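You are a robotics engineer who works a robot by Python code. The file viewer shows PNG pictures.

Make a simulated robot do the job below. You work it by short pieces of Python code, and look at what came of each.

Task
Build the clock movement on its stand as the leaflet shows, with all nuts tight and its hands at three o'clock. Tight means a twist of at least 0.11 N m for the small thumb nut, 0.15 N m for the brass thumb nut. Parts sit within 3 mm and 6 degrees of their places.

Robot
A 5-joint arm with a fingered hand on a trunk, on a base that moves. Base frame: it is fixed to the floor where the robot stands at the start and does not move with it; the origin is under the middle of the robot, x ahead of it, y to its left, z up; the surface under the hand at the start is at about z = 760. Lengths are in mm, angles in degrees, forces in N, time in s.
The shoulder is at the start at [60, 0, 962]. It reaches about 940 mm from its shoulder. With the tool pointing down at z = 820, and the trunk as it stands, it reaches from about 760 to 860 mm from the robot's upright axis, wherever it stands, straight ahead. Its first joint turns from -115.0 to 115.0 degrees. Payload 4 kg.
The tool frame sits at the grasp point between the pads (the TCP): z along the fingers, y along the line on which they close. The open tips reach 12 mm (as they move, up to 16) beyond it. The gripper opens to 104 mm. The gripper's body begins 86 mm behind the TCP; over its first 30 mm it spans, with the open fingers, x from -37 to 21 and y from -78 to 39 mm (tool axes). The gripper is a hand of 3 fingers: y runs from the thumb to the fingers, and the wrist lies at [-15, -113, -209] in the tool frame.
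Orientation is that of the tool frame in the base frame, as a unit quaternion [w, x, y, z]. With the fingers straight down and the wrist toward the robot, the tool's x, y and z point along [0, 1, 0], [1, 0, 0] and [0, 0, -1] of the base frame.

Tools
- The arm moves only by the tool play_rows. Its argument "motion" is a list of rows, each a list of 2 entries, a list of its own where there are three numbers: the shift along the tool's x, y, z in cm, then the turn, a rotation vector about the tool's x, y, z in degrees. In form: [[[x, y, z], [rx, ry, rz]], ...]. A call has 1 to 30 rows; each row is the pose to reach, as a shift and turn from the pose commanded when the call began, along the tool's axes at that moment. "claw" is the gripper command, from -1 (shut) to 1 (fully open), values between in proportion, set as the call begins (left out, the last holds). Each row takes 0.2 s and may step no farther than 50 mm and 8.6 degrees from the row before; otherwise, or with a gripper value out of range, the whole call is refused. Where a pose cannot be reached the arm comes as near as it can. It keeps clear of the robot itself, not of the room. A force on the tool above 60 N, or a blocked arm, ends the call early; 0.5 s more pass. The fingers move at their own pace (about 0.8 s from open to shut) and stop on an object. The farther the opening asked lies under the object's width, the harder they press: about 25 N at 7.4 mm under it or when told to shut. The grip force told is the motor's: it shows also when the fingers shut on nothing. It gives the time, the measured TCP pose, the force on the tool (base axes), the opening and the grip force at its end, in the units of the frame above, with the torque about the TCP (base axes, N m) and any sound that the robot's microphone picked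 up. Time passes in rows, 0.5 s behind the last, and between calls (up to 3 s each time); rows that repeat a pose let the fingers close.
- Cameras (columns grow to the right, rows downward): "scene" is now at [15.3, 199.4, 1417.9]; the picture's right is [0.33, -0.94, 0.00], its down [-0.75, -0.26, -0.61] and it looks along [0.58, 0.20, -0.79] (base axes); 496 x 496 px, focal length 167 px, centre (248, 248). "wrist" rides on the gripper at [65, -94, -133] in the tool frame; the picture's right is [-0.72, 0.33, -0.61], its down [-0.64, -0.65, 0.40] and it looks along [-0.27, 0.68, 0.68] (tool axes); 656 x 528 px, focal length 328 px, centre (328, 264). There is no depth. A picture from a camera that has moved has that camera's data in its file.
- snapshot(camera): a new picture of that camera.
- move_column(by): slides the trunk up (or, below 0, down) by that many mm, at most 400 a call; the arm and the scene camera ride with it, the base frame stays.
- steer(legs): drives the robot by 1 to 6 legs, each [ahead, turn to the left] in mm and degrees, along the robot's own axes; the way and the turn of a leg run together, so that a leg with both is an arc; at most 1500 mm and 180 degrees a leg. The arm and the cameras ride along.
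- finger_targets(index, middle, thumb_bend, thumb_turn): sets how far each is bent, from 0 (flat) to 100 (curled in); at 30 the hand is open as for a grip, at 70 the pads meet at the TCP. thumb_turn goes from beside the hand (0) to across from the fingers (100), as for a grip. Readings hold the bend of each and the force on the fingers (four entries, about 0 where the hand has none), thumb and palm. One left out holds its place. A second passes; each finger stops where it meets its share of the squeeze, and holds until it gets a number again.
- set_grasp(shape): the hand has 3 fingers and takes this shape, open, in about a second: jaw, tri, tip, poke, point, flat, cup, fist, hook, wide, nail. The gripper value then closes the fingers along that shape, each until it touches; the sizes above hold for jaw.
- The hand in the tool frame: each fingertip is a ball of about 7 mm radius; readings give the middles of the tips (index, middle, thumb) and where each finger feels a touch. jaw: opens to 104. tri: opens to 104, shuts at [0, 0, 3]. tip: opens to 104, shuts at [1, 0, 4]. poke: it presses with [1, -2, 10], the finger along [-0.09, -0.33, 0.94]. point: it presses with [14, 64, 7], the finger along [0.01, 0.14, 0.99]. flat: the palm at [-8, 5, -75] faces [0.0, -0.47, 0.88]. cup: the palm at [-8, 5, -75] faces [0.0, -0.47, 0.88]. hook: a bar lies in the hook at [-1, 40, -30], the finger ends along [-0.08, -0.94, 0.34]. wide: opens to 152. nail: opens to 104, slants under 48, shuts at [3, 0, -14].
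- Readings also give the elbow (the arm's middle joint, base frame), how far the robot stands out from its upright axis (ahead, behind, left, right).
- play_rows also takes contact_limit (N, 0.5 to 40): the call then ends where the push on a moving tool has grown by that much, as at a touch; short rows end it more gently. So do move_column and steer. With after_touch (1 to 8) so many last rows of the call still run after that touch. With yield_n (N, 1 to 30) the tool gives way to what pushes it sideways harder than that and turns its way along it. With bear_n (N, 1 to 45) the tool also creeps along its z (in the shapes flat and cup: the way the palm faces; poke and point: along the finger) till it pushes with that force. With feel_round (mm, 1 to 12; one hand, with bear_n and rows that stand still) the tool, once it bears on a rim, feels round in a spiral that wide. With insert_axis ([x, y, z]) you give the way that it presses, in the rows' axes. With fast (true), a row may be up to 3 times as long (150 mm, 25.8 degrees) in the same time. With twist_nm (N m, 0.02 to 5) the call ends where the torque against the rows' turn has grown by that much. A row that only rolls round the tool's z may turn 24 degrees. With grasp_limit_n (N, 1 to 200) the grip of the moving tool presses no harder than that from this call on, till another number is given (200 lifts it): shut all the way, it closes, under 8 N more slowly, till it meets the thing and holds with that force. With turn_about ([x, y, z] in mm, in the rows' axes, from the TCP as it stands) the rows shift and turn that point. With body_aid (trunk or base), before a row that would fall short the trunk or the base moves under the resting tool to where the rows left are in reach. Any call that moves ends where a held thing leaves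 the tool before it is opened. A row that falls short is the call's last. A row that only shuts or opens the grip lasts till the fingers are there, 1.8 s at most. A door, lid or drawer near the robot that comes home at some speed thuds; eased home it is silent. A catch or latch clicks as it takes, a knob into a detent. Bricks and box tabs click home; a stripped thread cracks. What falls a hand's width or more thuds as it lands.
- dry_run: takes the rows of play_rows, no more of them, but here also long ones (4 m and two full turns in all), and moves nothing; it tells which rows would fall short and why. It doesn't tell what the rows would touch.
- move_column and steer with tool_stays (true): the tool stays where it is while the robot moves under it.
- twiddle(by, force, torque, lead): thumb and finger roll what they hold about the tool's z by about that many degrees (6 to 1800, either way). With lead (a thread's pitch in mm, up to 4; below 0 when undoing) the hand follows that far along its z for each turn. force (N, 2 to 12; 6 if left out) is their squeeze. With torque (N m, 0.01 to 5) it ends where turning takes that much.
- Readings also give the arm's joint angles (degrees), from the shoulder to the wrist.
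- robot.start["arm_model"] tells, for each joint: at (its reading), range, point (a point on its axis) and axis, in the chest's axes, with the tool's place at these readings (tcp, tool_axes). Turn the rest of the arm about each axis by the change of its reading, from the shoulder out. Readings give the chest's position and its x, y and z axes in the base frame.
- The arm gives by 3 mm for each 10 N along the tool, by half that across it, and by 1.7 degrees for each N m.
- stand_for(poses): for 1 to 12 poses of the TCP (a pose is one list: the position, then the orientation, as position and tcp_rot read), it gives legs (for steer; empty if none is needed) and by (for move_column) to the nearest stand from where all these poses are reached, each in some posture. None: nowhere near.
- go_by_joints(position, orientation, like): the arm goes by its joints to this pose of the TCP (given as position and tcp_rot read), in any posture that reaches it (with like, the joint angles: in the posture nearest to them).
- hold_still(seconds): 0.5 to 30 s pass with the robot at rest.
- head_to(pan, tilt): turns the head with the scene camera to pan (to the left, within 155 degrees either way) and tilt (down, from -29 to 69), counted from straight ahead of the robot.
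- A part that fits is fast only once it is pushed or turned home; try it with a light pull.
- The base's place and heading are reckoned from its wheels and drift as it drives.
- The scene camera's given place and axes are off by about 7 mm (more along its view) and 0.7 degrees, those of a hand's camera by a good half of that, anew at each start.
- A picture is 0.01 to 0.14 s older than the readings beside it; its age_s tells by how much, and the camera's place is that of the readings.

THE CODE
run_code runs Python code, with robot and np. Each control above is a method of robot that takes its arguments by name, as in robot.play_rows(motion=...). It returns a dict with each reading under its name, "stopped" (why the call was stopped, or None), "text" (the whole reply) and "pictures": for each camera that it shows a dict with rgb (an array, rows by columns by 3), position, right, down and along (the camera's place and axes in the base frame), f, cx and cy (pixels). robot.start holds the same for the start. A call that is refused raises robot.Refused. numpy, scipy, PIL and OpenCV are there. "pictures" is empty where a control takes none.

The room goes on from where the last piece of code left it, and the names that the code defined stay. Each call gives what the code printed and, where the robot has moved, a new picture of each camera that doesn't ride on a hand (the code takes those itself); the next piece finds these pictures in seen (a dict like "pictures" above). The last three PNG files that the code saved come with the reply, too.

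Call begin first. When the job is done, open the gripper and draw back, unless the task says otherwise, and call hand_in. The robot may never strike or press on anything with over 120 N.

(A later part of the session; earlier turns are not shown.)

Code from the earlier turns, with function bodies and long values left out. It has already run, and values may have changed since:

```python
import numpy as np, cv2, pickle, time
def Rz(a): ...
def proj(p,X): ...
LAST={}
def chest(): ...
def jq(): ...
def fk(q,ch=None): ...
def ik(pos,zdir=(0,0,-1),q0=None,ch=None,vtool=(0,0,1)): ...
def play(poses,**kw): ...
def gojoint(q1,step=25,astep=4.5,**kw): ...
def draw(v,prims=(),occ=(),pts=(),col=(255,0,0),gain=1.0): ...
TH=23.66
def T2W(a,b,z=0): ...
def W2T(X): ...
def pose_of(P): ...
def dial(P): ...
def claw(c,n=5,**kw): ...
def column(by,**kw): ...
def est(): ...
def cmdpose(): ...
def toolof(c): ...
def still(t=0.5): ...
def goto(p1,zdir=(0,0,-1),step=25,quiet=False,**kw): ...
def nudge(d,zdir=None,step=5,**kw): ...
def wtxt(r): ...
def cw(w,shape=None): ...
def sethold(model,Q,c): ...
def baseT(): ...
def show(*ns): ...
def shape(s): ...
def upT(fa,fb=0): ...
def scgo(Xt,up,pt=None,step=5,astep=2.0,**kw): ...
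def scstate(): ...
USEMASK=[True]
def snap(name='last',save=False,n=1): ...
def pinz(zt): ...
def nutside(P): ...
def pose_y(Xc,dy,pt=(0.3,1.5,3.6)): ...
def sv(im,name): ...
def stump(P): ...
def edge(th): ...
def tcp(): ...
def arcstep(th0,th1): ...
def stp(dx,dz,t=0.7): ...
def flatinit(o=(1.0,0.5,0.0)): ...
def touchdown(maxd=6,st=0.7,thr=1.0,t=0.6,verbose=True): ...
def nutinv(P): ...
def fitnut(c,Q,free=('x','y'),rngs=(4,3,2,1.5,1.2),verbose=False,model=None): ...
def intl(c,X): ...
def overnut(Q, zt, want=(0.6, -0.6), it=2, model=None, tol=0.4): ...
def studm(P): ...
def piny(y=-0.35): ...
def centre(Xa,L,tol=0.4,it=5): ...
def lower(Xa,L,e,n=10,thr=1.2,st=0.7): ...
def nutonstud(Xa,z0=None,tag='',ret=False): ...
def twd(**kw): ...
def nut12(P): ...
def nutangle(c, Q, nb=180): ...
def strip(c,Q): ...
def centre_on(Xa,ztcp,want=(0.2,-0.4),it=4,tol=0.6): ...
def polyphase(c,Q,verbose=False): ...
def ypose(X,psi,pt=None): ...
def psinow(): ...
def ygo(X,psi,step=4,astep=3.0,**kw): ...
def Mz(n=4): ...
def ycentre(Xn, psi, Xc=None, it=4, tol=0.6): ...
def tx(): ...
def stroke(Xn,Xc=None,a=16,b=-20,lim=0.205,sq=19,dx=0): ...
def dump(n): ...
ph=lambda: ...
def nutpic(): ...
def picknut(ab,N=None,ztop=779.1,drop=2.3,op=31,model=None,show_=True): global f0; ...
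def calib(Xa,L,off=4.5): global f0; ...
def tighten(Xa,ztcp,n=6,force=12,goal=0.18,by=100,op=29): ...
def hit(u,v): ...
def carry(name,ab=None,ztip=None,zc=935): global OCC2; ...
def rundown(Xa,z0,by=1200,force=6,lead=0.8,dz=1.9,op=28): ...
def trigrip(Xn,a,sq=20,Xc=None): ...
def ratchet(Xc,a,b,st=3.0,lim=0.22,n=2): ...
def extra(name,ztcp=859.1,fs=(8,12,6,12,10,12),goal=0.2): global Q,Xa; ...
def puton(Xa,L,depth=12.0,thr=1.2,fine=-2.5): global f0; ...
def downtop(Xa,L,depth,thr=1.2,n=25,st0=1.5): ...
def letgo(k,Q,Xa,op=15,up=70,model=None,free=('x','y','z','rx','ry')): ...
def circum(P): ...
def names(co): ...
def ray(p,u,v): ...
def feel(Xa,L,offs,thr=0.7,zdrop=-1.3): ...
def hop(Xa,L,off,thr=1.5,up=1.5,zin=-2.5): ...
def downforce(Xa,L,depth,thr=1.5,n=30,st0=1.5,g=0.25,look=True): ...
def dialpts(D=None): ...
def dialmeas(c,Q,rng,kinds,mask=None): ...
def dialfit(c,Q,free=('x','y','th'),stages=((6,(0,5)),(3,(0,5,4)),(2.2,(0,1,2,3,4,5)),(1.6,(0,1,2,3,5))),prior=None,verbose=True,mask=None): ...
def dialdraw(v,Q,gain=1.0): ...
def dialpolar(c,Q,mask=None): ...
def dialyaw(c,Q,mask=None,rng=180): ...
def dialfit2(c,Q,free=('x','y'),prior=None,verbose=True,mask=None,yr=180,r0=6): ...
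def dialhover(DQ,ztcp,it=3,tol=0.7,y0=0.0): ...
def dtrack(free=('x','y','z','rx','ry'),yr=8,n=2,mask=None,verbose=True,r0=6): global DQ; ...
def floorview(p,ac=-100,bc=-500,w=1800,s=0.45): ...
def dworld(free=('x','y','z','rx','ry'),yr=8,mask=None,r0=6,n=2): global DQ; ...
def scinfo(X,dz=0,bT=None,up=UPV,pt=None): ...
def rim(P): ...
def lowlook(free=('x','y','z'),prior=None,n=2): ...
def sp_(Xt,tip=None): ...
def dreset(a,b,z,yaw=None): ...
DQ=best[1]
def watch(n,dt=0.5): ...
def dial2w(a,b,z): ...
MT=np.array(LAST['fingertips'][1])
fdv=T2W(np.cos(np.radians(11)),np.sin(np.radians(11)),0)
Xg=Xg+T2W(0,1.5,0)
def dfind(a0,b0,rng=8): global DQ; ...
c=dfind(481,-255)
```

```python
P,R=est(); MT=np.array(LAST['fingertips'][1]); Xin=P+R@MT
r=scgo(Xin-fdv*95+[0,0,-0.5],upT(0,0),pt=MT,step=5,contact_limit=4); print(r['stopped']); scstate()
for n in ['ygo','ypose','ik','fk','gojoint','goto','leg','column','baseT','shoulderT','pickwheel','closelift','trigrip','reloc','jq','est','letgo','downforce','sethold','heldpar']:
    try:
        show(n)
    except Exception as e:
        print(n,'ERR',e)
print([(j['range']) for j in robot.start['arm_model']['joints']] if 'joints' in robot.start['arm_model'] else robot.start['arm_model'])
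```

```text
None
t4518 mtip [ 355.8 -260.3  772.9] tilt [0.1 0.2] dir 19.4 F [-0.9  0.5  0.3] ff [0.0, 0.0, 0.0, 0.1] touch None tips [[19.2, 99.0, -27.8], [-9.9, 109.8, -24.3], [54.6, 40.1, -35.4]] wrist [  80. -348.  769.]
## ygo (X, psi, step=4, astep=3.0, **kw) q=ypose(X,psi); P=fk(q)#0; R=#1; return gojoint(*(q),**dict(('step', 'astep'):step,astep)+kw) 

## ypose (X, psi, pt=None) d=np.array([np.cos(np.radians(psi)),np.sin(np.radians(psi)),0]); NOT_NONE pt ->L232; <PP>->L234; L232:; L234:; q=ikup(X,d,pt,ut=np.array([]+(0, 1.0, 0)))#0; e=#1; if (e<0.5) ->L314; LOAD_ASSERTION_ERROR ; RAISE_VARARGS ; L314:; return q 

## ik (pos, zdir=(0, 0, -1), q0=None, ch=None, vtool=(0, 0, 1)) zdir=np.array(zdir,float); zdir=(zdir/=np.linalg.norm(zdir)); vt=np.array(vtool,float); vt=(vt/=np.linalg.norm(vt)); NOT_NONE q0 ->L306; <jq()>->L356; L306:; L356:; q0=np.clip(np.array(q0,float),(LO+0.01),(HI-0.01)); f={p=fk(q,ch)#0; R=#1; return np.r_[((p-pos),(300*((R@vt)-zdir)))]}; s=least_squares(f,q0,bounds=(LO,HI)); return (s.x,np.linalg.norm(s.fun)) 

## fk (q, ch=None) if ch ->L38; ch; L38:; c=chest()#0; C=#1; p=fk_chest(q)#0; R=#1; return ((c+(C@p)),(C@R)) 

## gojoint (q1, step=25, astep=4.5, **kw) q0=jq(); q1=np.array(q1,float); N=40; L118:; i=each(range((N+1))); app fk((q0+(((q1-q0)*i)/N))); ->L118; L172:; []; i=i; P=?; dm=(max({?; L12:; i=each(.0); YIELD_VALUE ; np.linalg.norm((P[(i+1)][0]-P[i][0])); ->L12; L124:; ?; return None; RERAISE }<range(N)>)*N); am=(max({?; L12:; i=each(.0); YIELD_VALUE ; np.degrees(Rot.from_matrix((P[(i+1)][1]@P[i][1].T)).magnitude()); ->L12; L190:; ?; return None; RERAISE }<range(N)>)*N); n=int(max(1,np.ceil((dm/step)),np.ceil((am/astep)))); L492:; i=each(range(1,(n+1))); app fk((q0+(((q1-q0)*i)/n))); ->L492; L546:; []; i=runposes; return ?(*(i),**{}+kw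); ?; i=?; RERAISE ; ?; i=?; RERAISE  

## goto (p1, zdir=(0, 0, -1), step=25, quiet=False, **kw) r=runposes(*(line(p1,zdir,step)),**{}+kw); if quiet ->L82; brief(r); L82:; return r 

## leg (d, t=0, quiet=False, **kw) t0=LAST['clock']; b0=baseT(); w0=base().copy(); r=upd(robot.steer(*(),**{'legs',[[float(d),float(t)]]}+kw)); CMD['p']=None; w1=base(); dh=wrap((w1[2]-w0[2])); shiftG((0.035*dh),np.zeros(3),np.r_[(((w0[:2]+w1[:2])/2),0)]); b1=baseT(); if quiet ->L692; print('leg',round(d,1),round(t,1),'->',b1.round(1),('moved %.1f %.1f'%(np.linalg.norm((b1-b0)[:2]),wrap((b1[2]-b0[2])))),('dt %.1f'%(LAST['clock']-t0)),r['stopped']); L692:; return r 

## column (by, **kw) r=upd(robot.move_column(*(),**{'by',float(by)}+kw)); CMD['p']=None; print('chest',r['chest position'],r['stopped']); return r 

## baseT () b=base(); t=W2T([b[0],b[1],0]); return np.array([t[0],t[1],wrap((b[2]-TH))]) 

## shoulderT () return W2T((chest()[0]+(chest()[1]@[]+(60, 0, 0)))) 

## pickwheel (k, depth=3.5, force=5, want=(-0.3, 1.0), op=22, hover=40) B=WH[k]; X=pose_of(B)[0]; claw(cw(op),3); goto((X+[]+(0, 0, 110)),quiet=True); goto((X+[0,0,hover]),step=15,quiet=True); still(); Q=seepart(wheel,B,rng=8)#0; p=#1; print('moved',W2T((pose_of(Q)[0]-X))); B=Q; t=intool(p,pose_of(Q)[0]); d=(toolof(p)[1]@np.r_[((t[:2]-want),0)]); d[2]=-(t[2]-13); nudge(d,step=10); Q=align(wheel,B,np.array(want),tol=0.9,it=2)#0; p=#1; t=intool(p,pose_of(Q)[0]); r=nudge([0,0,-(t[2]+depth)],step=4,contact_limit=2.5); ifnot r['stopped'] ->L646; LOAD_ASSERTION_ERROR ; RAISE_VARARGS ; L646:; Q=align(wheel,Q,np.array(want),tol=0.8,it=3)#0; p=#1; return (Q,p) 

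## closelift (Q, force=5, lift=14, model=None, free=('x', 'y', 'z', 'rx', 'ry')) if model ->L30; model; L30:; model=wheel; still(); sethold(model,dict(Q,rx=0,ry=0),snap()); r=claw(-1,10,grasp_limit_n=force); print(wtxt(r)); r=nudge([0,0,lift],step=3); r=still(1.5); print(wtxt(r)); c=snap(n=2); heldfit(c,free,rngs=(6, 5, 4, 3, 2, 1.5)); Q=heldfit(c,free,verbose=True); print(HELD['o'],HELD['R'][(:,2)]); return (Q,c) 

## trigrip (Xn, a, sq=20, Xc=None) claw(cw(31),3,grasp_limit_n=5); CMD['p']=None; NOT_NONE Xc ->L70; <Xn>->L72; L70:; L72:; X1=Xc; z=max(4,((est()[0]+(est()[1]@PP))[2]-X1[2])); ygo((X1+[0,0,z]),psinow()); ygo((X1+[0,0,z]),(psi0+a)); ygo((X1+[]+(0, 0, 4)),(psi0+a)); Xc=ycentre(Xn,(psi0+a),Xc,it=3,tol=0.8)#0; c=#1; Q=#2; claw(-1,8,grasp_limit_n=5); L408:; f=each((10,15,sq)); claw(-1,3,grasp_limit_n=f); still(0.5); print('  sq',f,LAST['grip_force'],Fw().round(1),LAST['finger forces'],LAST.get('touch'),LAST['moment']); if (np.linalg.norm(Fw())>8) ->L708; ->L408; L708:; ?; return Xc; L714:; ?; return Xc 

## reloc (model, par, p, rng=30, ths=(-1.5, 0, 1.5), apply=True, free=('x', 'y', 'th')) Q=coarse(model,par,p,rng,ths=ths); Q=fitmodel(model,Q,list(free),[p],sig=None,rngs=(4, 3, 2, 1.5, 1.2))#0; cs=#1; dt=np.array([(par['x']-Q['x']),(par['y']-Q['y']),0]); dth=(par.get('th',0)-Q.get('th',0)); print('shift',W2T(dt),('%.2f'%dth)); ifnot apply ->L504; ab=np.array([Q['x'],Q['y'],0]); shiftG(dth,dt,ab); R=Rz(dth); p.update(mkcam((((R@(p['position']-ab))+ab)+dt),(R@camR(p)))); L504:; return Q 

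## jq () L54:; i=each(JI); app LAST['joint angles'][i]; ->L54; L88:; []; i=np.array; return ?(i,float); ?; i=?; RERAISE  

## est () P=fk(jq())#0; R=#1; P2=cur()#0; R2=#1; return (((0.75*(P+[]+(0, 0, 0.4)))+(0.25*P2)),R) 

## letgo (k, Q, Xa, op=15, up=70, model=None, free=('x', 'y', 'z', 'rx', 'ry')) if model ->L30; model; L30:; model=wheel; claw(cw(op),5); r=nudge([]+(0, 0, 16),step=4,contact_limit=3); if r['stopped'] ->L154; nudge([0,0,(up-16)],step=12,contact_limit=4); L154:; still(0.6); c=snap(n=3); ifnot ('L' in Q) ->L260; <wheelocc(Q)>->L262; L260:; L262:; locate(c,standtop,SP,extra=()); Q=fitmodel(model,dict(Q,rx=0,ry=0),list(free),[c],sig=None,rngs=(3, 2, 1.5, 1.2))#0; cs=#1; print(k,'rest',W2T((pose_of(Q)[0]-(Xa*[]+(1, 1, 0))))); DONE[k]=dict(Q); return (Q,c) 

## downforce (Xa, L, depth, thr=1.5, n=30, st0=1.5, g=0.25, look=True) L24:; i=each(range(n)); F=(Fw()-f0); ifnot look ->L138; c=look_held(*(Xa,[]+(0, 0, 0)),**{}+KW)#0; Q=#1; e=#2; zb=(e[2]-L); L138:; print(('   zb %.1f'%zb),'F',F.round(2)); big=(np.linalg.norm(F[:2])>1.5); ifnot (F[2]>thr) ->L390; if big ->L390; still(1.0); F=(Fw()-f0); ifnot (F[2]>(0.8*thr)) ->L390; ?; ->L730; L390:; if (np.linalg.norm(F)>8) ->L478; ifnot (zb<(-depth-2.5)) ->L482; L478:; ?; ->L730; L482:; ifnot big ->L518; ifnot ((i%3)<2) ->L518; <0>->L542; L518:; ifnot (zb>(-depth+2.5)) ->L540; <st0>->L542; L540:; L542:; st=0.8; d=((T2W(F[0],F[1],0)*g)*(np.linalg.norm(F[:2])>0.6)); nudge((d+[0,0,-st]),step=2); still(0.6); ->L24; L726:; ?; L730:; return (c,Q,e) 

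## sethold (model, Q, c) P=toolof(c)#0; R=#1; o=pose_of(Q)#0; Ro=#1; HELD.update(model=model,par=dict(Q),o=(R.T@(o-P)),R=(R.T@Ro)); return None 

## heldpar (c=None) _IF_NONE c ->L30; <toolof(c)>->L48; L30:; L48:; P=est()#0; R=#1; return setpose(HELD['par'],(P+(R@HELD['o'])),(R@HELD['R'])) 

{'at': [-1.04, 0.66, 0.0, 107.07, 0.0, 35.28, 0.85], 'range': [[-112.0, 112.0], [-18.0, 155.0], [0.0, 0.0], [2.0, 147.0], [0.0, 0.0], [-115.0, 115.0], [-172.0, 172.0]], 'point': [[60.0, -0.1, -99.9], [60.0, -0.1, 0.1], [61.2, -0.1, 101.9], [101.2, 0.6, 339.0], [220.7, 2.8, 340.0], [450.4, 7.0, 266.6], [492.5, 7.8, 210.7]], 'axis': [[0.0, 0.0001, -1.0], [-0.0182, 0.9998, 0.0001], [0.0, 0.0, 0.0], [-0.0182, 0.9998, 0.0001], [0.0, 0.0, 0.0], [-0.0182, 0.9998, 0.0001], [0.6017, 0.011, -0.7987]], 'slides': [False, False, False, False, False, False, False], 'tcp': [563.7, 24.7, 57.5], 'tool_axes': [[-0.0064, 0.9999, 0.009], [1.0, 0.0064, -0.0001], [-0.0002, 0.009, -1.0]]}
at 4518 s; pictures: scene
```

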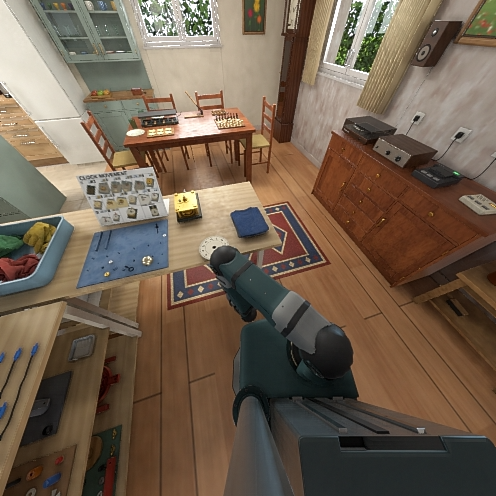

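```python
print(baseT(), chest()[0])
def chAt(a,b,hd,z):
    p=T2W(a,b,0); return (np.array([p[0],p[1],z]),Rz(hd+TH))
q0d=np.array([0,0.66,107,35,0.85])
for z in (1150,1200,1250):
    ch=(chest()[0]*[1,1,0]+[0,0,z],chest()[1])
    for zz in (784,900,1000):
        q,e=ik(T2W(480+46,-257+14,zz),q0=q0d,ch=ch); print('pick',z,zz,q.round(1),round(e,1))
    for (a,b) in ((73,-279),(120,-271)):
        ch=chAt(a,b,20,z)
        for zz in (880,1000):
            q,e=ik(T2W(861.6+52,-145.4+9,zz),q0=q0d,ch=ch); print('   place',a,z,zz,q.round(1),round(e,1))
sv(cv2.resize(seen['scene']['rgb'][170:330,150:330],None,fx=5,fy=5,interpolation=cv2.INTER_CUBIC),'a')
```

```text
[-184.   -460.31  -15.77] [  14.13 -491.29 1101.9 ]
pick 1150 784 [-34.1  67.2  74.1   1.6   0. ] 0.0
pick 1150 900 [-34.1  53.   80.1   9.9   0. ] 0.0
pick 1150 1000 [-34.1  43.4  79.6  20.    0. ] 0.0
   place 73 1150 880 [12.2 76.6 36.3 30.1 -0. ] 0.0
   place 73 1150 1000 [12.2 66.4 36.5 40.1 -0. ] 0.0
   place 120 1150 880 [12.4 64.2 61.3 17.6 -0. ] 0.0
   place 120 1150 1000 [12.4 53.3 61.3 28.4 -0. ] 0.0
pick 1200 784 [-34.1  74.3  69.1  -0.5   0. ] 0.0
pick 1200 900 [-34.1  58.8  78.4   5.8   0. ] 0.0
pick 1200 1000 [-34.1  47.9  80.5  14.6   0. ] 0.0
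   place 73 1200 880 [12.2 83.5 30.8 28.7 -0. ] 0.0
   place 73 1200 1000 [12.2 69.6 38.3 35.  -0. ] 0.0
   place 120 1200 880 [12.4 70.  58.5 14.5 -0. ] 0.0
   place 120 1200 1000 [12.4 57.3 62.4 23.3 -0. ] 0.0
pick 1250 784 [-34.1  82.1  62.3  -1.4   0. ] 0.0
pick 1250 900 [-34.1  65.1  75.4   2.5   0. ] 0.0
pick 1250 1000 [-34.1  53.   80.1   9.9   0. ] 0.0
   place 73 1250 880 [12.2 97.  12.3 33.6  0. ] 0.6
   place 73 1250 1000 [12.2 74.3 37.5 31.2 -0. ] 0.0
   place 120 1250 880 [12.4 76.7 53.9 12.4 -0. ] 0.0
   place 120 1250 1000 [12.4 62.  61.9 19.1 -0. ] 0.0
at 4518 s; pictures: a.png
```

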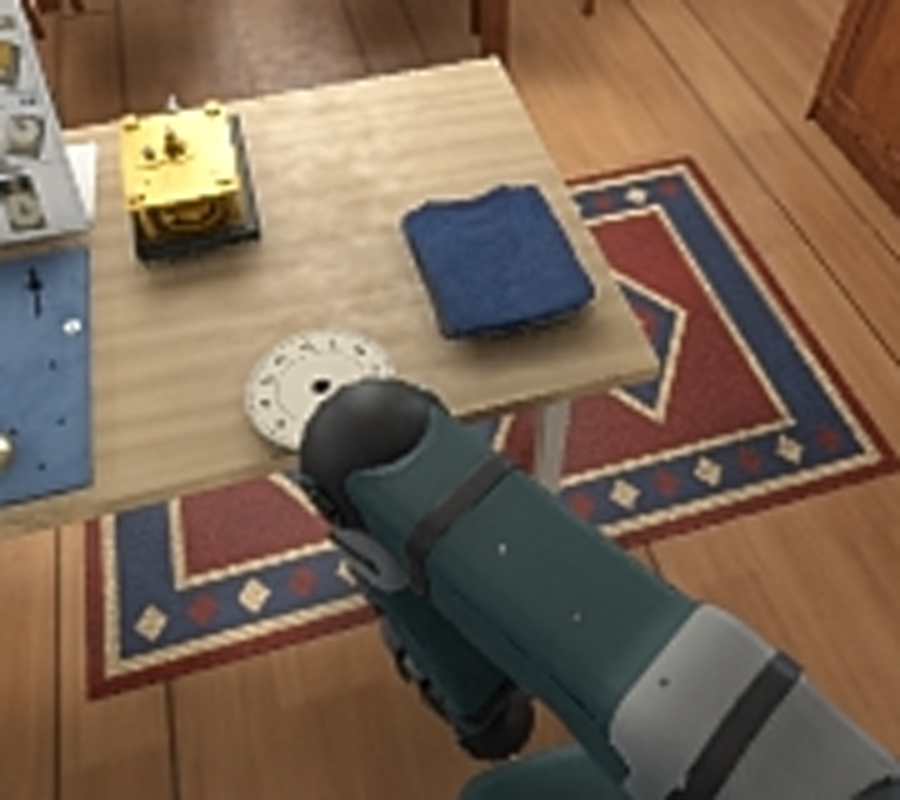

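```python
column(100)
P,R=est(); scgo(P+R@MT+[0,0,110],upT(0,0),pt=MT,step=20); scstate()
shape('tri')
q1,e=ik(T2W(480+46,-257+14,960),q0=q0d); q0=jq(); print(q0,q1.round(1))
for t in np.linspace(0,1,11):
    P,R=fk(q0+(q1-q0)*t)
    pts=np.array([P+R@v for v in ([6,66,10],[0,-66,10],[65,-94,-133],[-37,-78,-100],[-37,39,-86],[-15,-113,-209])])
    print(round(t,1),W2T(P).round(0),'minz',pts[:,2].min().round(0))
```

```text
chest [88.9, -359.8, 1196.7] None
t4522 mtip [ 353.7 -259.9  981.5] tilt [0.2 0.1] dir 19.5 F [0.4 0.5 0.1] ff [0.0, 0.0, 0.0, 0.0] touch None tips [[19.2, 99.0, -27.8], [-9.9, 109.8, -24.3], [54.6, 40.1, -35.4]] wrist [  78. -348.  977.]
[ -47.1   61.6  136.7 -108.2   90. ] [-34.1  51.8  79.9  11.3   0. ]
0.0 [ 261. -196.  992.] minz 955.0
0.1 [ 300. -184.  963.] minz 938.0
0.2 [ 337. -176.  939.] minz 927.0
0.3 [ 373. -172.  921.] minz 904.0
0.4 [ 406. -172.  908.] minz 887.0
0.5 [ 436. -175.  901.] minz 878.0
0.6 [ 462. -182.  900.] minz 877.0
0.7 [ 485. -193.  906.] minz 883.0
0.8 [ 503. -207.  918.] minz 898.0
0.9 [ 517. -224.  936.] minz 921.0
1.0 [ 526. -243.  960.] minz 950.0
at 4522 s; pictures: scene
```

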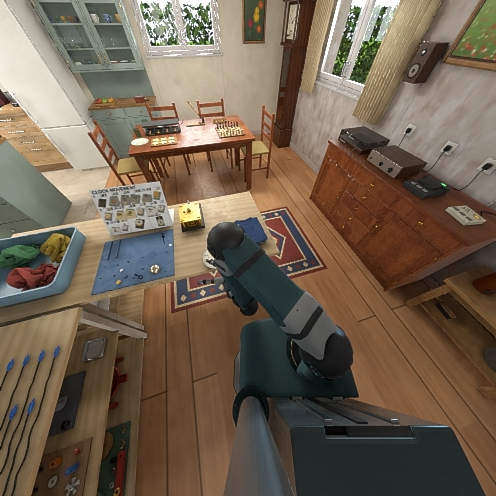

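```python
r=gojoint(q1); print(wtxt(r))
USEMASK[0]=False
r=claw(cw(81),5,grasp_limit_n=5); print(LAST['fingertips'],LAST['grip_width'])
goto(T2W(480+46,-257+14,860))
still(0.6)
c=snap(n=3)
DQs=dict(DQ)
sv(dialdraw(c,DQ),'a')
show('_df') ; show('dialmeas'); show('dialpts')
```

```text
['ft_force: [0.8, 0.1, -0.3]', 'moment: [0.01, 0.07, 0.02]', 'grip_width: 100.0', 'grip_force: 0.0', 'shape: tri', 'bend: [30.0, 30.0, 32.0, 97.0]', 'finger forces: [0.0, 0.0, 0.1, 0.0, 0.0, 0.0]', 'fingertips: [[8.8, 59.0, 3.1], [-9.4, 58.5, 4.3], [0.6, -59.2, 2.4]]']
[[9.2, 46.6, 4.5], [-9.3, 47.5, 2.7], [0.8, -48.7, 2.8]] 79.7
t4531 T [ 525.5 -242.7  862.4] yaw 18.0 z [-0.0, 0.001, -1.0] F [-0.8, 0.3, 0.1] M [0.01, 0.02, 0.01] w 79.6 gf 0.0 stop None {}
## _df (c, Q, free=('x', 'y', 'th'), stages=((6, (0, 5)), (3, (0, 5, 4)), (2.2, (0, 1, 2, 3, 4, 5)), (1.6, (0, 1, 2, 3, 5))), prior=None, verbose=True, mask=None) Q=dict(Q); L84:; k=each(free); app Q.get(k,0); ->L84; L130:; []; k=np.array; x0=?(k,float); L202:; k=each(free); if prior ->L230; prior; L230:; app (1/{}.get(k,10.0)); ->L202; L272:; []; k=np.array; pw=?(k); L294:; rng=each(stages)#0; kinds=#1; Pp=dialmeas(c,Q,rng,kinds,mask)#0; E=#1; Nr=#2; K=#3; d=#4; ifnot (len(Pp)<8) ->L376; ->L294; L376:; res={q=dict(Q); q.update(zip(free,x)); o=pose_of(q)#0; R=#1; return np.r_[(((proj(c,(o+(Pp@R.T)))-E)*Nr).sum(1),((0.4*(x-x0))*pw))]}; L458:; k=each(free); app Q.get(k,0); ->L458; L504:; []; k=np.array; s=?(least_squares,res(k,float),loss='cauchy',f_scale=(0.25*rng)); Q.update(zip(free,s.x)); ->L294; L624:; ?; r=abs(s.fun[:len(Pp)]); dialfit.med=np.median(r); dialfit.n=(r<0.6).sum(); dialfit.K=K; dialfit.d=d; ifnot verbose ->L1240; print('dial',W2T(pose_of(Q)[0]).round(1),('yaw %.2f'%wrap((Q['th']-SP['th']))),'N',np.degrees(W2T(pose_of(Q)[1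][(:,2)])[:2]).round(1),'n',dialfit.n,'/',len(r),('med %.2f'%dialfit.med)); L1240:; return Q; ?; k=?; RERAISE ; ?; k=?; RERAISE ; ?; k=?; RERAISE  

## dialmeas (c, Q, rng, kinds, mask=None) Pp=dialpts()#0; Nn=#1; K=#2; o=pose_of(Q)#0; R=#1; sel=np.isin(K,kinds); K=K[sel]; Nn=Nn[sel]; Pp=Pp[sel]; g=c.get('g1'); NOT_NONE g ->L306; g=cv2.GaussianBlur(c['rgb'].astype(np.float32).mean(2),(0, 0),0.6); c['g1']=cv2.GaussianBlur(c['rgb'].astype(np.float32).mean(2),(0, 0),0.6); L306:; X=(o+(Pp@R.T)); Nw=(Nn@R.T); Tw=np.cross(R[(:,2)],Nw); s=np.linspace(-1,1,21); rr=np.where((K==3),min(rng,3.5),np.where(((K==1)|(K==2)),min(rng,2.2),np.where((K==4),min(rng,2.0),rng))); prof=0; L700:; t=each((-0.8, 0, 0.8)); Y=((X[(:,None,:)]+(Nw[(:,None,:)]*(rr[(:,None)]*s)[(:,:,None)]))+(t*Tw[(:,None,:)])); uv=proj(c,Y.reshape(-1,3)); prof=(prof+(map_coordinates(g,[(uv[(:,1)]-0.5),(uv[(:,0)]-0.5)],order=1,mode='nearest').reshape(len(X),-1)/3)); ->L700; L1024:; ?; u0=proj(c,X); NOT_NONE mask ->L1066; <c['mask']>->L1068; L1066:; L1068:; m=mask; ok=(((((u0[(:,0)]>5)&(u0[(:,0)]<650))&(u0[(:,1)]>5))&(u0[(:,1)]<522))&(((X-c['position'])@c['along'])>20)); ok=(ok&=(m[(np.clip(u0[(:,1)].astype(int),0,527),np.clip(u0[(:,0)].astype(int),0,655))]>0)); d=np.zeros(len(X)); L1528:; i=each(np.where(ok)[0]); p=prof[i]; ifnot (K[i]<=3) ->L1898; y=-(p-np.linspace(p[:2].mean(),p[-2:].mean(),21)); amp=y.max(); if (amp<(0.035*p.max())) ->L1882; if (min(p[0],p[-1])<(0.6*p.max())) ->L1882; ifnot (p.max()<70) ->L1896; L1882:; ok[i]=False; ->L1528; L1896:; ->L2028; L1898:; ifnot (K[i]==4) ->L1960; <-1>->L1962; L1960:; L1962:; y=(np.gradient(p)*1); ifnot ((y.max()*10)<25) ->L2028; ok[i]=False; ->L1528; L2028:; k=y.argmax(); if (k<1) ->L2084; ifnot (k>19) ->L2100; L2084:; ok[i]=False; ->L1528; L2100:; den=((y[(k-1)]-(2*y[k]))+y[(k+1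)]); ifnot (den<0) ->L2226; <((0.05*(y[(k-1)]-y[(k+1)]))/den)>->L2228; L2226:; L2228:; d[i]=(rr[i]*(s[k]+0)); ->L1528; L2250:; ?; E=proj(c,(X+(Nw*d[(:,None)]))); t=(proj(c,((X+(Nw*d[(:,None)]))+(0.1*Tw)))-E); t=(t/=np.linalg.norm(t,axis=1,keepdims=True)); return (Pp[ok],E[ok],np.c_[(-t[(:,1)],t[(:,0)])][ok],K[ok],d[ok]) 

## dialpts (D=None) if D ->L36; D; L36:; D=DR; Pp=[]; Nn=[]; K=[]; add={a=np.radians(a); u=np.array([np.cos(a),np.sin(a),0]); Pp.append((r*u)); ifnot tan ->L306; <np.array([-u[1],u[0],0])>->L308; L306:; L308:; Nn.append(u); K.append(kind); return None}; L116:; a=each(np.arange(3,360,6)); add(D['r1'],a,0); add(D['r2'],a,1); add(D['r3'],a,2); add(D['ro'],a,4); ->L116; L228:; ?; L278:; a=each(np.arange(0,360,6)); add(((D['r2']+D['r3'])/2),a,3,True); ->L278; L332:; ?; L382:; a=each(np.arange(0,360,15)); add(D['rh'],a,5); ->L382; L416:; ?; return (np.array(Pp),np.array(Nn),np.array(K))
at 4532 s; pictures: scene, a.png
```

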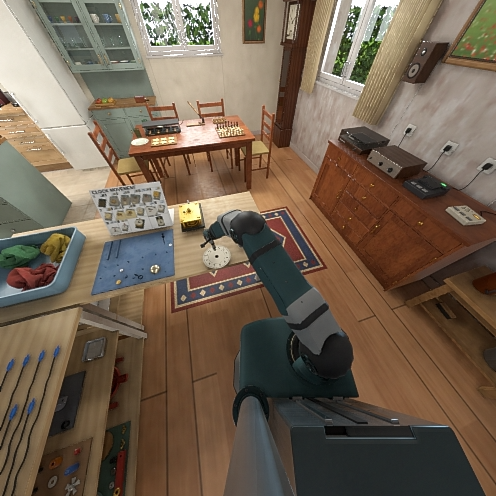

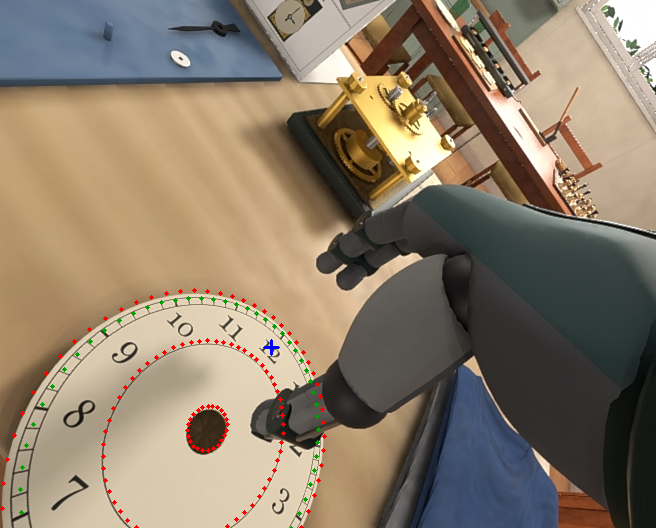

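```python
DM=np.ones((528,656),np.uint8)*255
cv2.fillPoly(DM,[np.array([[243,395],[275,375],[325,355],[345,300],[305,285],[308,240],[400,190],[460,175],[656,220],[656,528],[540,528],[470,380],[380,440],[300,455],[243,445]])],0)
c=dworld(mask=DM,r0=5,n=3)
TB=np.array([0.6,-48.0,3.0])
def dtool(c): return intl(c,pose_of(DQ)[0])
def dalign(z,want=(0.3,-48.0),it=3,tol=0.5,**kw):
    for i in range(it):
        c=dworld(mask=DM,r0=4,n=3); t=dtool(c)
        d=toolof(c)[1]@np.r_[t[:2]-want,t[2]-z]
        if np.linalg.norm(d[:2])<tol and abs(d[2])<0.7: break
        r=nudge(d,step=8,**kw); still(0.6)
    return c
c=dalign(35)
sv(dialdraw(c,DQ),'a')
```

```text
dial [ 478.9 -258.4  783.9] yaw 7.24 N [-0.   0.1] n 160 / 162 med 0.09
    in tool [ -0.2 -49.   78.3] tips [[9.2, 46.6, 4.5], [-9.3, 47.5, 2.7], [0.8, -48.7, 2.8]] ff [0.0, 0.0, 0.0, 0.0, 0.1, 0.1] F [0.  0.3 0. ] None
dial [ 478.9 -258.4  783.9] yaw 7.24 N [-0.   0.1] n 160 / 162 med 0.09
    in tool [ -0.3 -49.   78.2] tips [[9.2, 46.6, 4.5], [-9.3, 47.5, 2.7], [0.8, -48.7, 2.8]] ff [0.0, 0.0, 0.0, 0.0, 0.1, 0.1] F [0.  0.3 0. ] None
dial [ 478.6 -257.9  784.3] yaw 7.17 N [-0.   0.1] n 144 / 145 med 0.10
    in tool [ -0.2 -48.4  34.1] tips [[9.2, 46.6, 4.5], [-9.3, 47.5, 2.7], [0.8, -48.7, 2.8]] ff [0.0, 0.0, 0.0, 0.1, 0.1, 0.0] F [-0.3  0.   0.1] None
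dial [ 479.7 -257.5  784.5] yaw 7.15 N [-0.1 -0. ] n 143 / 145 med 0.09
    in tool [  0.5 -48.   34. ] tips [[9.2, 46.6, 4.5], [-9.3, 47.5, 2.7], [0.8, -48.7, 2.8]] ff [0.1, 0.0, 0.0, 0.0, 0.0, 0.0] F [0.2 0.1 0. ] None
at 4536 s; pictures: scene, a.png
```

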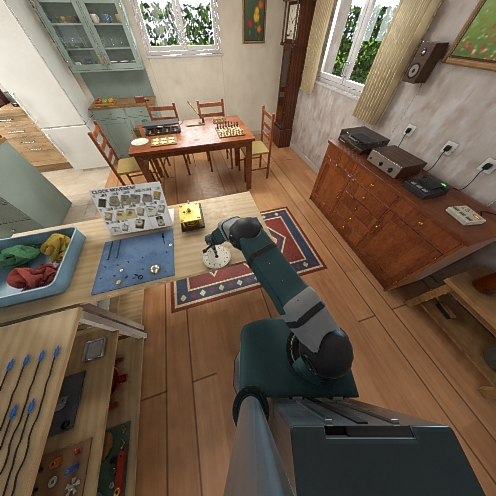

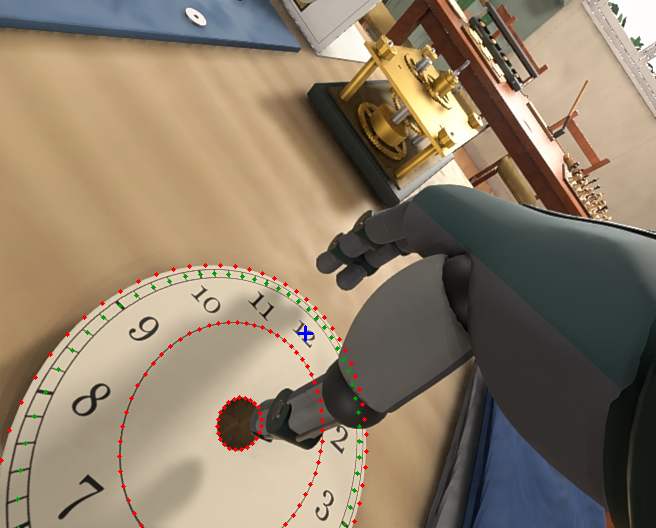

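```python
c=dalign(17,it=2,contact_limit=2.5)
c=dworld(mask=DM,r0=4,n=3)
def crop(im,x0,y0,x1,y1,k=4): return cv2.resize(im[y0:y1,x0:x1],None,fx=k,fy=k,interpolation=cv2.INTER_CUBIC)
im=c['rgb'].copy()
P,R=toolof(c)
for t in LAST['fingertips']:
    u=proj(c,P+R@np.array(t)); print(u); cv2.drawMarker(im,(int(u[0]),int(u[1])),(255,0,0),cv2.MARKER_CROSS,6,1)
sv(crop(im,200,220,420,480),'a')
t=dtool(c); r=nudge([0,0,-(t[2]-2.0)],step=3,contact_limit=2.0); print(r['stopped'],wtxt(r))
still(0.6)
c=dworld(mask=DM,r0=4,n=3)
sv(crop(c['rgb'],200,220,420,480),'b')
```

```text
dial [ 479.5 -257.7  784.3] yaw 7.19 N [-0.1  0. ] n 142 / 144 med 0.09
    in tool [ -0.2 -47.2  34.8] tips [[9.2, 46.6, 4.5], [-9.3, 47.5, 2.7], [0.8, -48.7, 2.8]] ff [0.1, 0.0, 0.0, 0.0, 0.1, 0.1] F [0.2 0.1 0.2] None
dial [ 478.8 -258.3  784.6] yaw 7.20 N [-0.1  0. ] n 125 / 134 med 0.10
    in tool [ -0.2 -48.9  17.8] tips [[9.2, 46.6, 4.5], [-9.3, 47.5, 2.7], [0.8, -48.7, 2.8]] ff [0.1, 0.0, 0.0, 0.0, 0.0, 0.0] F [ 0.2  0.  -0.2] None
dial [ 479.1 -258.6  784.6] yaw 7.15 N [-0.1  0. ] n 128 / 135 med 0.10
    in tool [  0.5 -48.5  16.6] tips [[9.2, 46.6, 4.5], [-9.3, 47.5, 2.7], [0.8, -48.7, 2.8]] ff [0.0, 0.0, 0.1, 0.1, 0.1, 0.0] F [0.2 0.1 0.2] None
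[327.04 262.56]
[350.14 279.17]
[271.16 418.68]
None ['ft_force: [-0.3, 0.8, -0.2]', 'moment: [-0.02, 0.01, 0.01]', 'grip_width: 79.6', 'grip_force: 0.1', 'shape: tri', 'bend: [39.0, 39.0, 40.0, 99.0]', 'finger forces: [0.1, 0.0, 0.1, 0.1, 0.0, 0.0]', 'fingertips: [[9.2, 46.6, 4.5], [-9.3, 47.5, 2.7], [0.8, -48.7, 2.8]]']
dial [ 479.3 -257.9  784.4] yaw 7.16 N [-0.1  0. ] n 108 / 108 med 0.10
    in tool [ -0.2 -48.3   1.2] tips [[9.2, 46.6, 4.5], [-9.3, 47.5, 2.7], [0.8, -48.7, 2.8]] ff [0.0, 0.0, 0.0, 0.0, 0.1, 0.0] F [ 0.  -0.  -0.2] None
at 4541 s; pictures: scene, a.png, b.png
```

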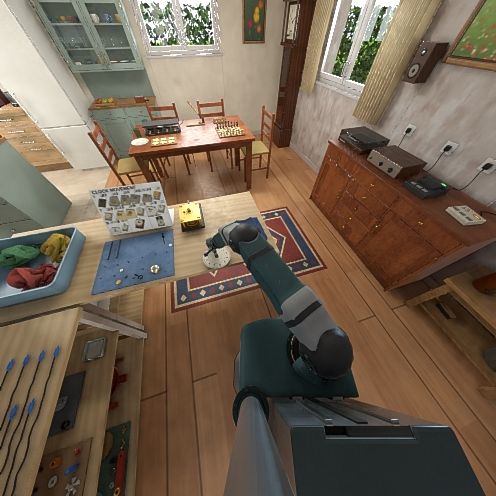

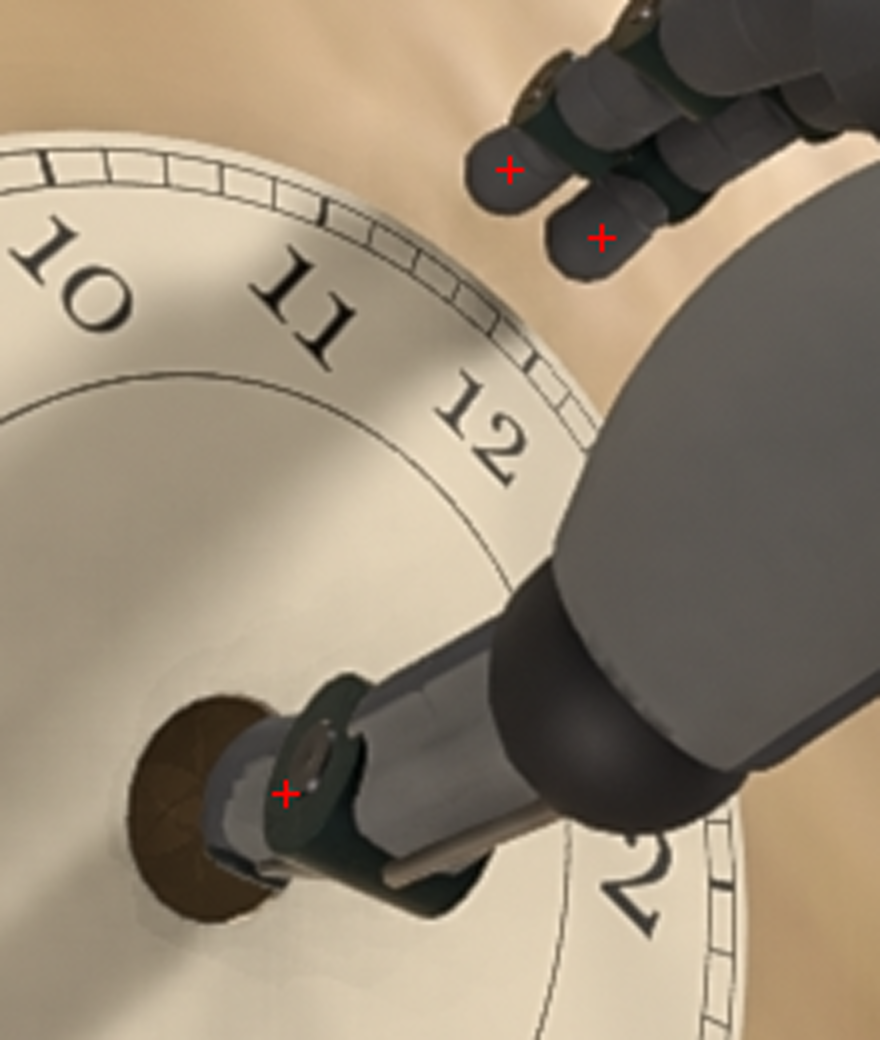

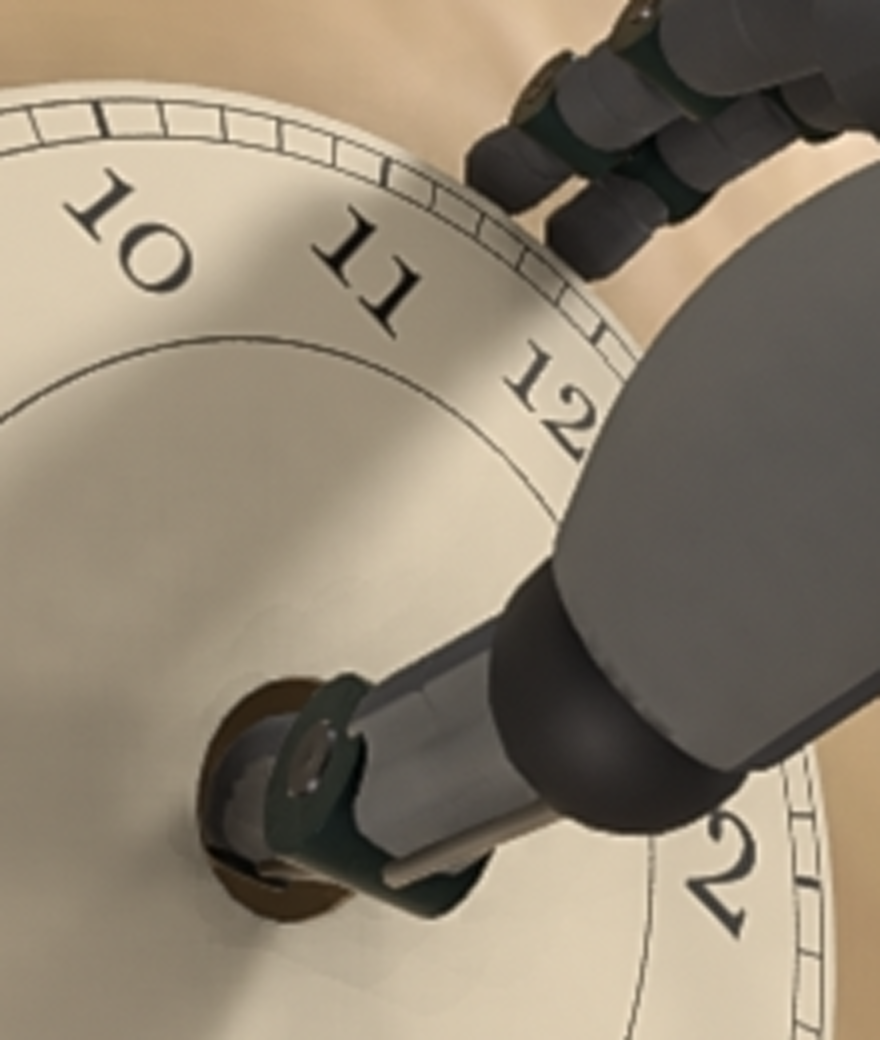

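```python
r=claw(-1,10,grasp_limit_n=5); print(wtxt(r),r.get('touch'))
still(0.6); c=dworld(mask=DM,r0=4,n=2)
r=claw(-1,4,grasp_limit_n=10); still(0.6); print(wtxt(LAST))
c=dworld(mask=DM,r0=4,n=2)
sethold(dial,DQ,c)
r=nudge([0,0,8],step=2); still(1.0); print(wtxt(LAST))
c=dtrack(mask=DM,r0=4,n=2)
sv(dialdraw(c,DQ),'a')
```

```text
['ft_force: [-0.5, -0.1, -0.4]', 'mean force: [-0.04, 0.07, 0.0]', 'moment: [0.01, -0.01, -0.01]', 'grip_width: 64.8', 'grip_force: 5.0', 'shape: tri', 'bend: [44.0, 45.0, 46.0, 99.0]', 'finger forces: [2.6, 1.9, 0.1, 0.0, 5.0, 0.0]', 'fingertips: [[9.1, 41.4, 3.6], [-9.1, 39.7, 3.5], [0.0, -41.4, 3.4]]', 'touch: [[8.1, 37.0, 0.5], [-7.4, 35.5, -0.9], [-0.4, -35.1, 1.1]]'] [[8.1, 37.0, 0.5], [-7.4, 35.5, -0.9], [-0.4, -35.1, 1.1]]
dial [ 480.2 -257.5  784.8] yaw 6.92 N [-0.8 -0.1] n 110 / 110 med 0.09
    in tool [ -0.1 -47.4   0.4] tips [[9.1, 41.4, 3.6], [-9.1, 39.7, 3.5], [0.0, -41.4, 3.4]] ff [2.6, 2.0, 0.0, 0.1, 5.0, 0.1] F [ 0.   0.1 -0.1] [[7.6, 37.5, -0.3], [-8.4, 35.3, -0.4], [0.1, -34.9, 1.3]]
['ft_force: [-1.0, 1.0, -0.5]', 'mean force: [-0.04, 0.49, 0.47]', 'moment: [-0.07, 0.05, -0.03]', 'grip_width: 55.5', 'grip_force: 10.0', 'shape: tri', 'bend: [46.0, 50.0, 49.0, 100.0]', 'finger forces: [9.2, 0.7, 0.0, 0.0, 9.2, 0.0]', 'fingertips: [[9.7, 38.0, 3.9], [-9.0, 32.7, 3.8], [-0.1, -35.8, 3.4]]', 'touch: [[8.7, 38.5, -8.8], [-6.5, 38.9, -10.0], [-0.1, -32.4, -3.6]]']
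dial [ 483.  -256.4  788.6] yaw 5.45 N [-5.4 -0.6] n 112 / 112 med 0.09
    in tool [ -0.1 -44.3  -2.8] tips [[9.7, 38.0, 3.9], [-9.0, 32.7, 3.8], [-0.1, -35.8, 3.4]] ff [9.2, 0.7, 0.0, 0.0, 9.2, 0.0] F [0.2 0.5 0.5] [[8.7, 38.5, -8.8], [-6.5, 38.9, -10.0], [-0.1, -32.4, -3.6]]
['ft_force: [0.2, 0.2, -1.6]', 'mean force: [0.29, -0.09, -1.06]', 'moment: [0.05, -0.05, 0.02]', 'grip_width: 55.4', 'grip_force: 9.8', 'shape: tri', 'bend: [46.0, 51.0, 49.0, 99.0]', 'finger forces: [8.9, 0.9, 0.1, 0.0, 10.5, 0.0]', 'fingertips: [[9.7, 38.0, 3.9], [-9.2, 31.5, 2.4], [0.1, -35.7, 2.9]]', 'touch: [[8.7, 38.3, -9.8], [-6.6, 39.0, -11.5], [0.8, -31.7, -0.5]]']
dial [ 483.7 -255.6  794.3] yaw 4.31 N [-8.3  0.7] n 113 / 113 med 0.10
    in hand [  0.9 -44.   -0.6] N [ 0.06 -0.13 -0.99] ff [8.9, 0.9, 0.1, 0.0, 10.5, 0.0] F [ 0.2 -0.2 -1.1]
at 4548 s; pictures: scene, a.png
```

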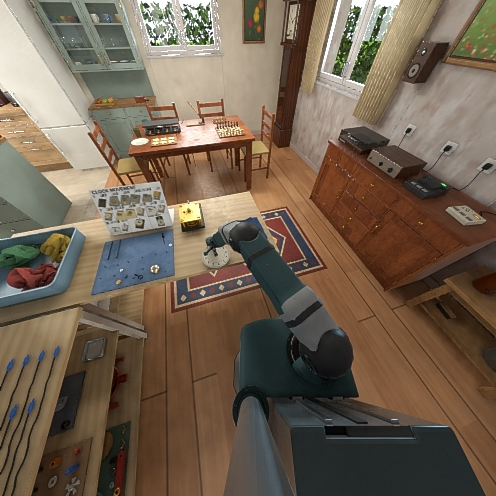

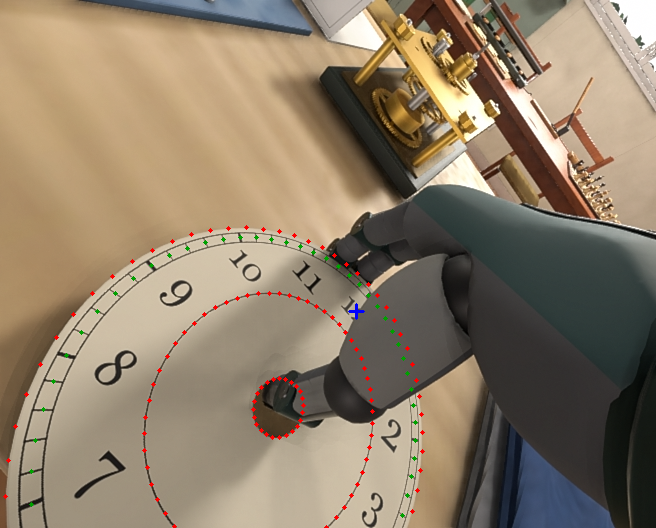

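```python
r=nudge([0,0,-7],step=2); 
for w in (62,68,74,80):
    r=claw(cw(w),3,grasp_limit_n=5)
still(0.6); print(wtxt(LAST))
dreset(480.5,-257.5,784.4); 
c=dworld(mask=DM,r0=6,n=2)
c=dalign(3.0,want=(0.2,-47.6),it=3,tol=0.6,contact_limit=2.5)
c=dworld(mask=DM,r0=4,n=2)
```

```text
['ft_force: [-0.5, -0.1, -0.2]', 'mean force: [0.25, 0.13, 0.0]', 'moment: [0.01, -0.01, -0.01]', 'grip_width: 80.8', 'grip_force: 0.1', 'shape: tri', 'bend: [39.0, 39.0, 39.0, 99.0]', 'finger forces: [0.2, 0.0, 0.2, 0.1, 0.1, 0.0]', 'fingertips: [[9.2, 46.2, 3.8], [-9.0, 46.6, 4.1], [0.5, -47.1, 2.3]]']
dial [ 481.8 -259.3  784.7] yaw 5.22 N [-0. -0.] n 111 / 111 med 0.09
    in tool [ -0.8 -45.    1.6] tips [[9.2, 46.2, 3.8], [-9.0, 46.6, 4.1], [0.5, -47.1, 2.3]] ff [0.2, 0.0, 0.2, 0.1, 0.1, 0.0] F [0.3 0.  0. ] None
dial [ 481.8 -259.3  784.7] yaw 5.21 N [-0. -0.] n 111 / 111 med 0.09
    in tool [ -0.8 -45.    1.6] tips [[9.2, 46.2, 3.8], [-9.0, 46.6, 4.1], [0.5, -47.1, 2.3]] ff [0.2, 0.0, 0.2, 0.1, 0.1, 0.0] F [0.3 0.  0. ] None
dial [ 481.5 -259.4  784.1] yaw 5.17 N [0. 0.] n 108 / 109 med 0.11
    in tool [  0.  -48.6   2.7] tips [[9.2, 46.2, 3.8], [-9.0, 46.6, 4.1], [0.5, -47.1, 2.3]] ff [0.0, 0.2, 0.0, 0.1, 0.1, 0.0] F [-0.4  0.   0.1] None
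dial [ 482.4 -259.6  784.3] yaw 5.15 N [-0.1 -0. ] n 111 / 111 med 0.10
    in tool [  0.7 -48.2   3.5] tips [[9.2, 46.2, 3.8], [-9.0, 46.6, 4.1], [0.5, -47.1, 2.3]] ff [0.1, 0.1, 0.1, 0.0, 0.0, 0.0] F [ 0.2 -0.2  0.3] None
dial [ 482.  -259.2  784.5] yaw 5.20 N [0.  0.1] n 113 / 113 med 0.11
    in tool [ -0.  -45.8   4.1] tips [[9.2, 46.2, 3.8], [-9.0, 46.6, 4.1], [0.5, -47.1, 2.3]] ff [0.0, 0.0, 0.0, 0.0, 0.0, 0.1] F [-0.2  0.1 -0.1] None
at 4557 s; pictures: scene
```

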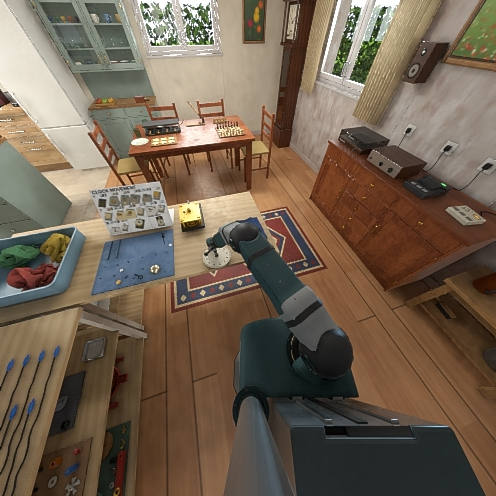

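```python
for i in range(4):
    t=dtool(c)
    if abs(t[2]-2.9)<0.5 and abs(t[1]+47)<1.3 and abs(t[0])<1.0: break
    nudge(toolof(c)[1]@np.r_[0.6*(t[:2]-(0.2,-47)),0.7*(t[2]-2.9)],step=2); still(0.6)
    c=dworld(mask=DM,r0=4,n=2)
r=claw(-1,10,grasp_limit_n=5); still(0.6); print(wtxt(LAST))
c=dworld(mask=DM,r0=4,n=2)
sethold(dial,DQ,c)
r=nudge([0,0,8],step=2); still(1.0); print(wtxt(LAST))
c=dtrack(mask=DM,r0=5,n=2)
still(3); c=dtrack(mask=DM,r0=4,n=2); print(LAST.get('touch'))
sv(dialdraw(c,DQ),'a')
```

```text
dial [ 482.  -259.2  784.5] yaw 5.23 N [-0.1 -0. ] n 110 / 110 med 0.09
    in tool [  0.4 -47.2   2.3] tips [[9.2, 46.2, 3.8], [-9.0, 46.6, 4.1], [0.5, -47.1, 2.3]] ff [0.0, 0.0, 0.0, 0.0, 0.0, 0.0] F [-0.3 -0.4 -0.4] None
dial [ 481.6 -259.4  784.1] yaw 5.23 N [-0.  0.] n 110 / 110 med 0.11
    in tool [  0.3 -47.2   2.1] tips [[9.2, 46.2, 3.8], [-9.0, 46.6, 4.1], [0.5, -47.1, 2.3]] ff [0.0, 0.1, 0.0, 0.0, 0.0, 0.0] F [ 0.2 -0.1  0.1] None
dial [ 481.6 -258.9  783.6] yaw 5.22 N [0. 0.] n 111 / 111 med 0.09
    in tool [ -0.1 -47.    3.2] tips [[9.2, 46.2, 3.8], [-9.0, 46.6, 4.1], [0.5, -47.1, 2.3]] ff [0.1, 0.0, 0.0, 0.1, 0.0, 0.1] F [ 0.4 -0.  -0.5] None
['ft_force: [0.5, -0.2, 0.3]', 'mean force: [-0.2, 0.11, 0.24]', 'moment: [-0.03, 0.02, 0.01]', 'grip_width: 66.4', 'grip_force: 5.0', 'shape: tri', 'bend: [44.0, 44.0, 44.0, 99.0]', 'finger forces: [2.4, 2.4, 0.0, 0.1, 4.7, 0.0]', 'fingertips: [[9.0, 41.0, 4.7], [-8.7, 40.0, 4.1], [-0.8, -41.6, 2.5]]', 'touch: [[7.9, 34.9, 3.5], [-8.3, 35.1, 3.9], [0.6, -35.5, 3.3]]']
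dial [ 480.4 -259.2  783.6] yaw 5.25 N [0. 0.] n 111 / 111 med 0.11
    in tool [ -0.  -48.2   3. ] tips [[9.0, 41.0, 4.7], [-8.7, 40.0, 4.1], [-0.8, -41.6, 2.5]] ff [2.4, 2.4, 0.0, 0.1, 4.7, 0.0] F [-0.1  0.2  0.2] [[7.9, 34.9, 3.5], [-8.3, 35.1, 3.9], [0.6, -35.5, 3.3]]
['ft_force: [0.6, 1.1, 0.0]', 'mean force: [0.21, 0.12, -0.07]', 'moment: [-0.04, 0.05, -0.02]', 'grip_width: 65.2', 'grip_force: 4.6', 'shape: tri', 'bend: [45.0, 45.0, 45.0, 99.0]', 'finger forces: [1.9, 2.0, 0.1, 0.0, 3.3, 0.0]', 'fingertips: [[9.3, 40.0, 4.1], [-8.7, 40.0, 4.1], [-0.2, -40.3, 3.0]]', 'touch: [[8.3, 34.9, 3.5], [-7.7, 35.9, 4.1], [0.1, -36.0, 6.6]]']
dial [ 479.8 -259.5  786.6] yaw 5.54 N [-3.5 -0.3] n 115 / 118 med 0.10
    in hand [ -0.4 -48.7   8.6] N [ 0.01 -0.06 -1.  ] ff [1.9, 2.0, 0.1, 0.0, 3.3, 0.0] F [ 0.2  0.  -0.1]
dial [ 479.8 -259.5  786.7] yaw 5.45 N [-3.4 -0.4] n 114 / 118 med 0.11
    in hand [ -0.4 -48.8   8.8] N [ 0.01 -0.06 -1.  ] ff [2.3, 2.1, 0.0, 0.1, 3.7, 0.0] F [0.4 0.1 0.3]
[[7.1, 35.7, 2.9], [-8.4, 33.7, 4.6], [0.0, -37.0, 7.4]]
at 4569 s; pictures: scene, a.png
```

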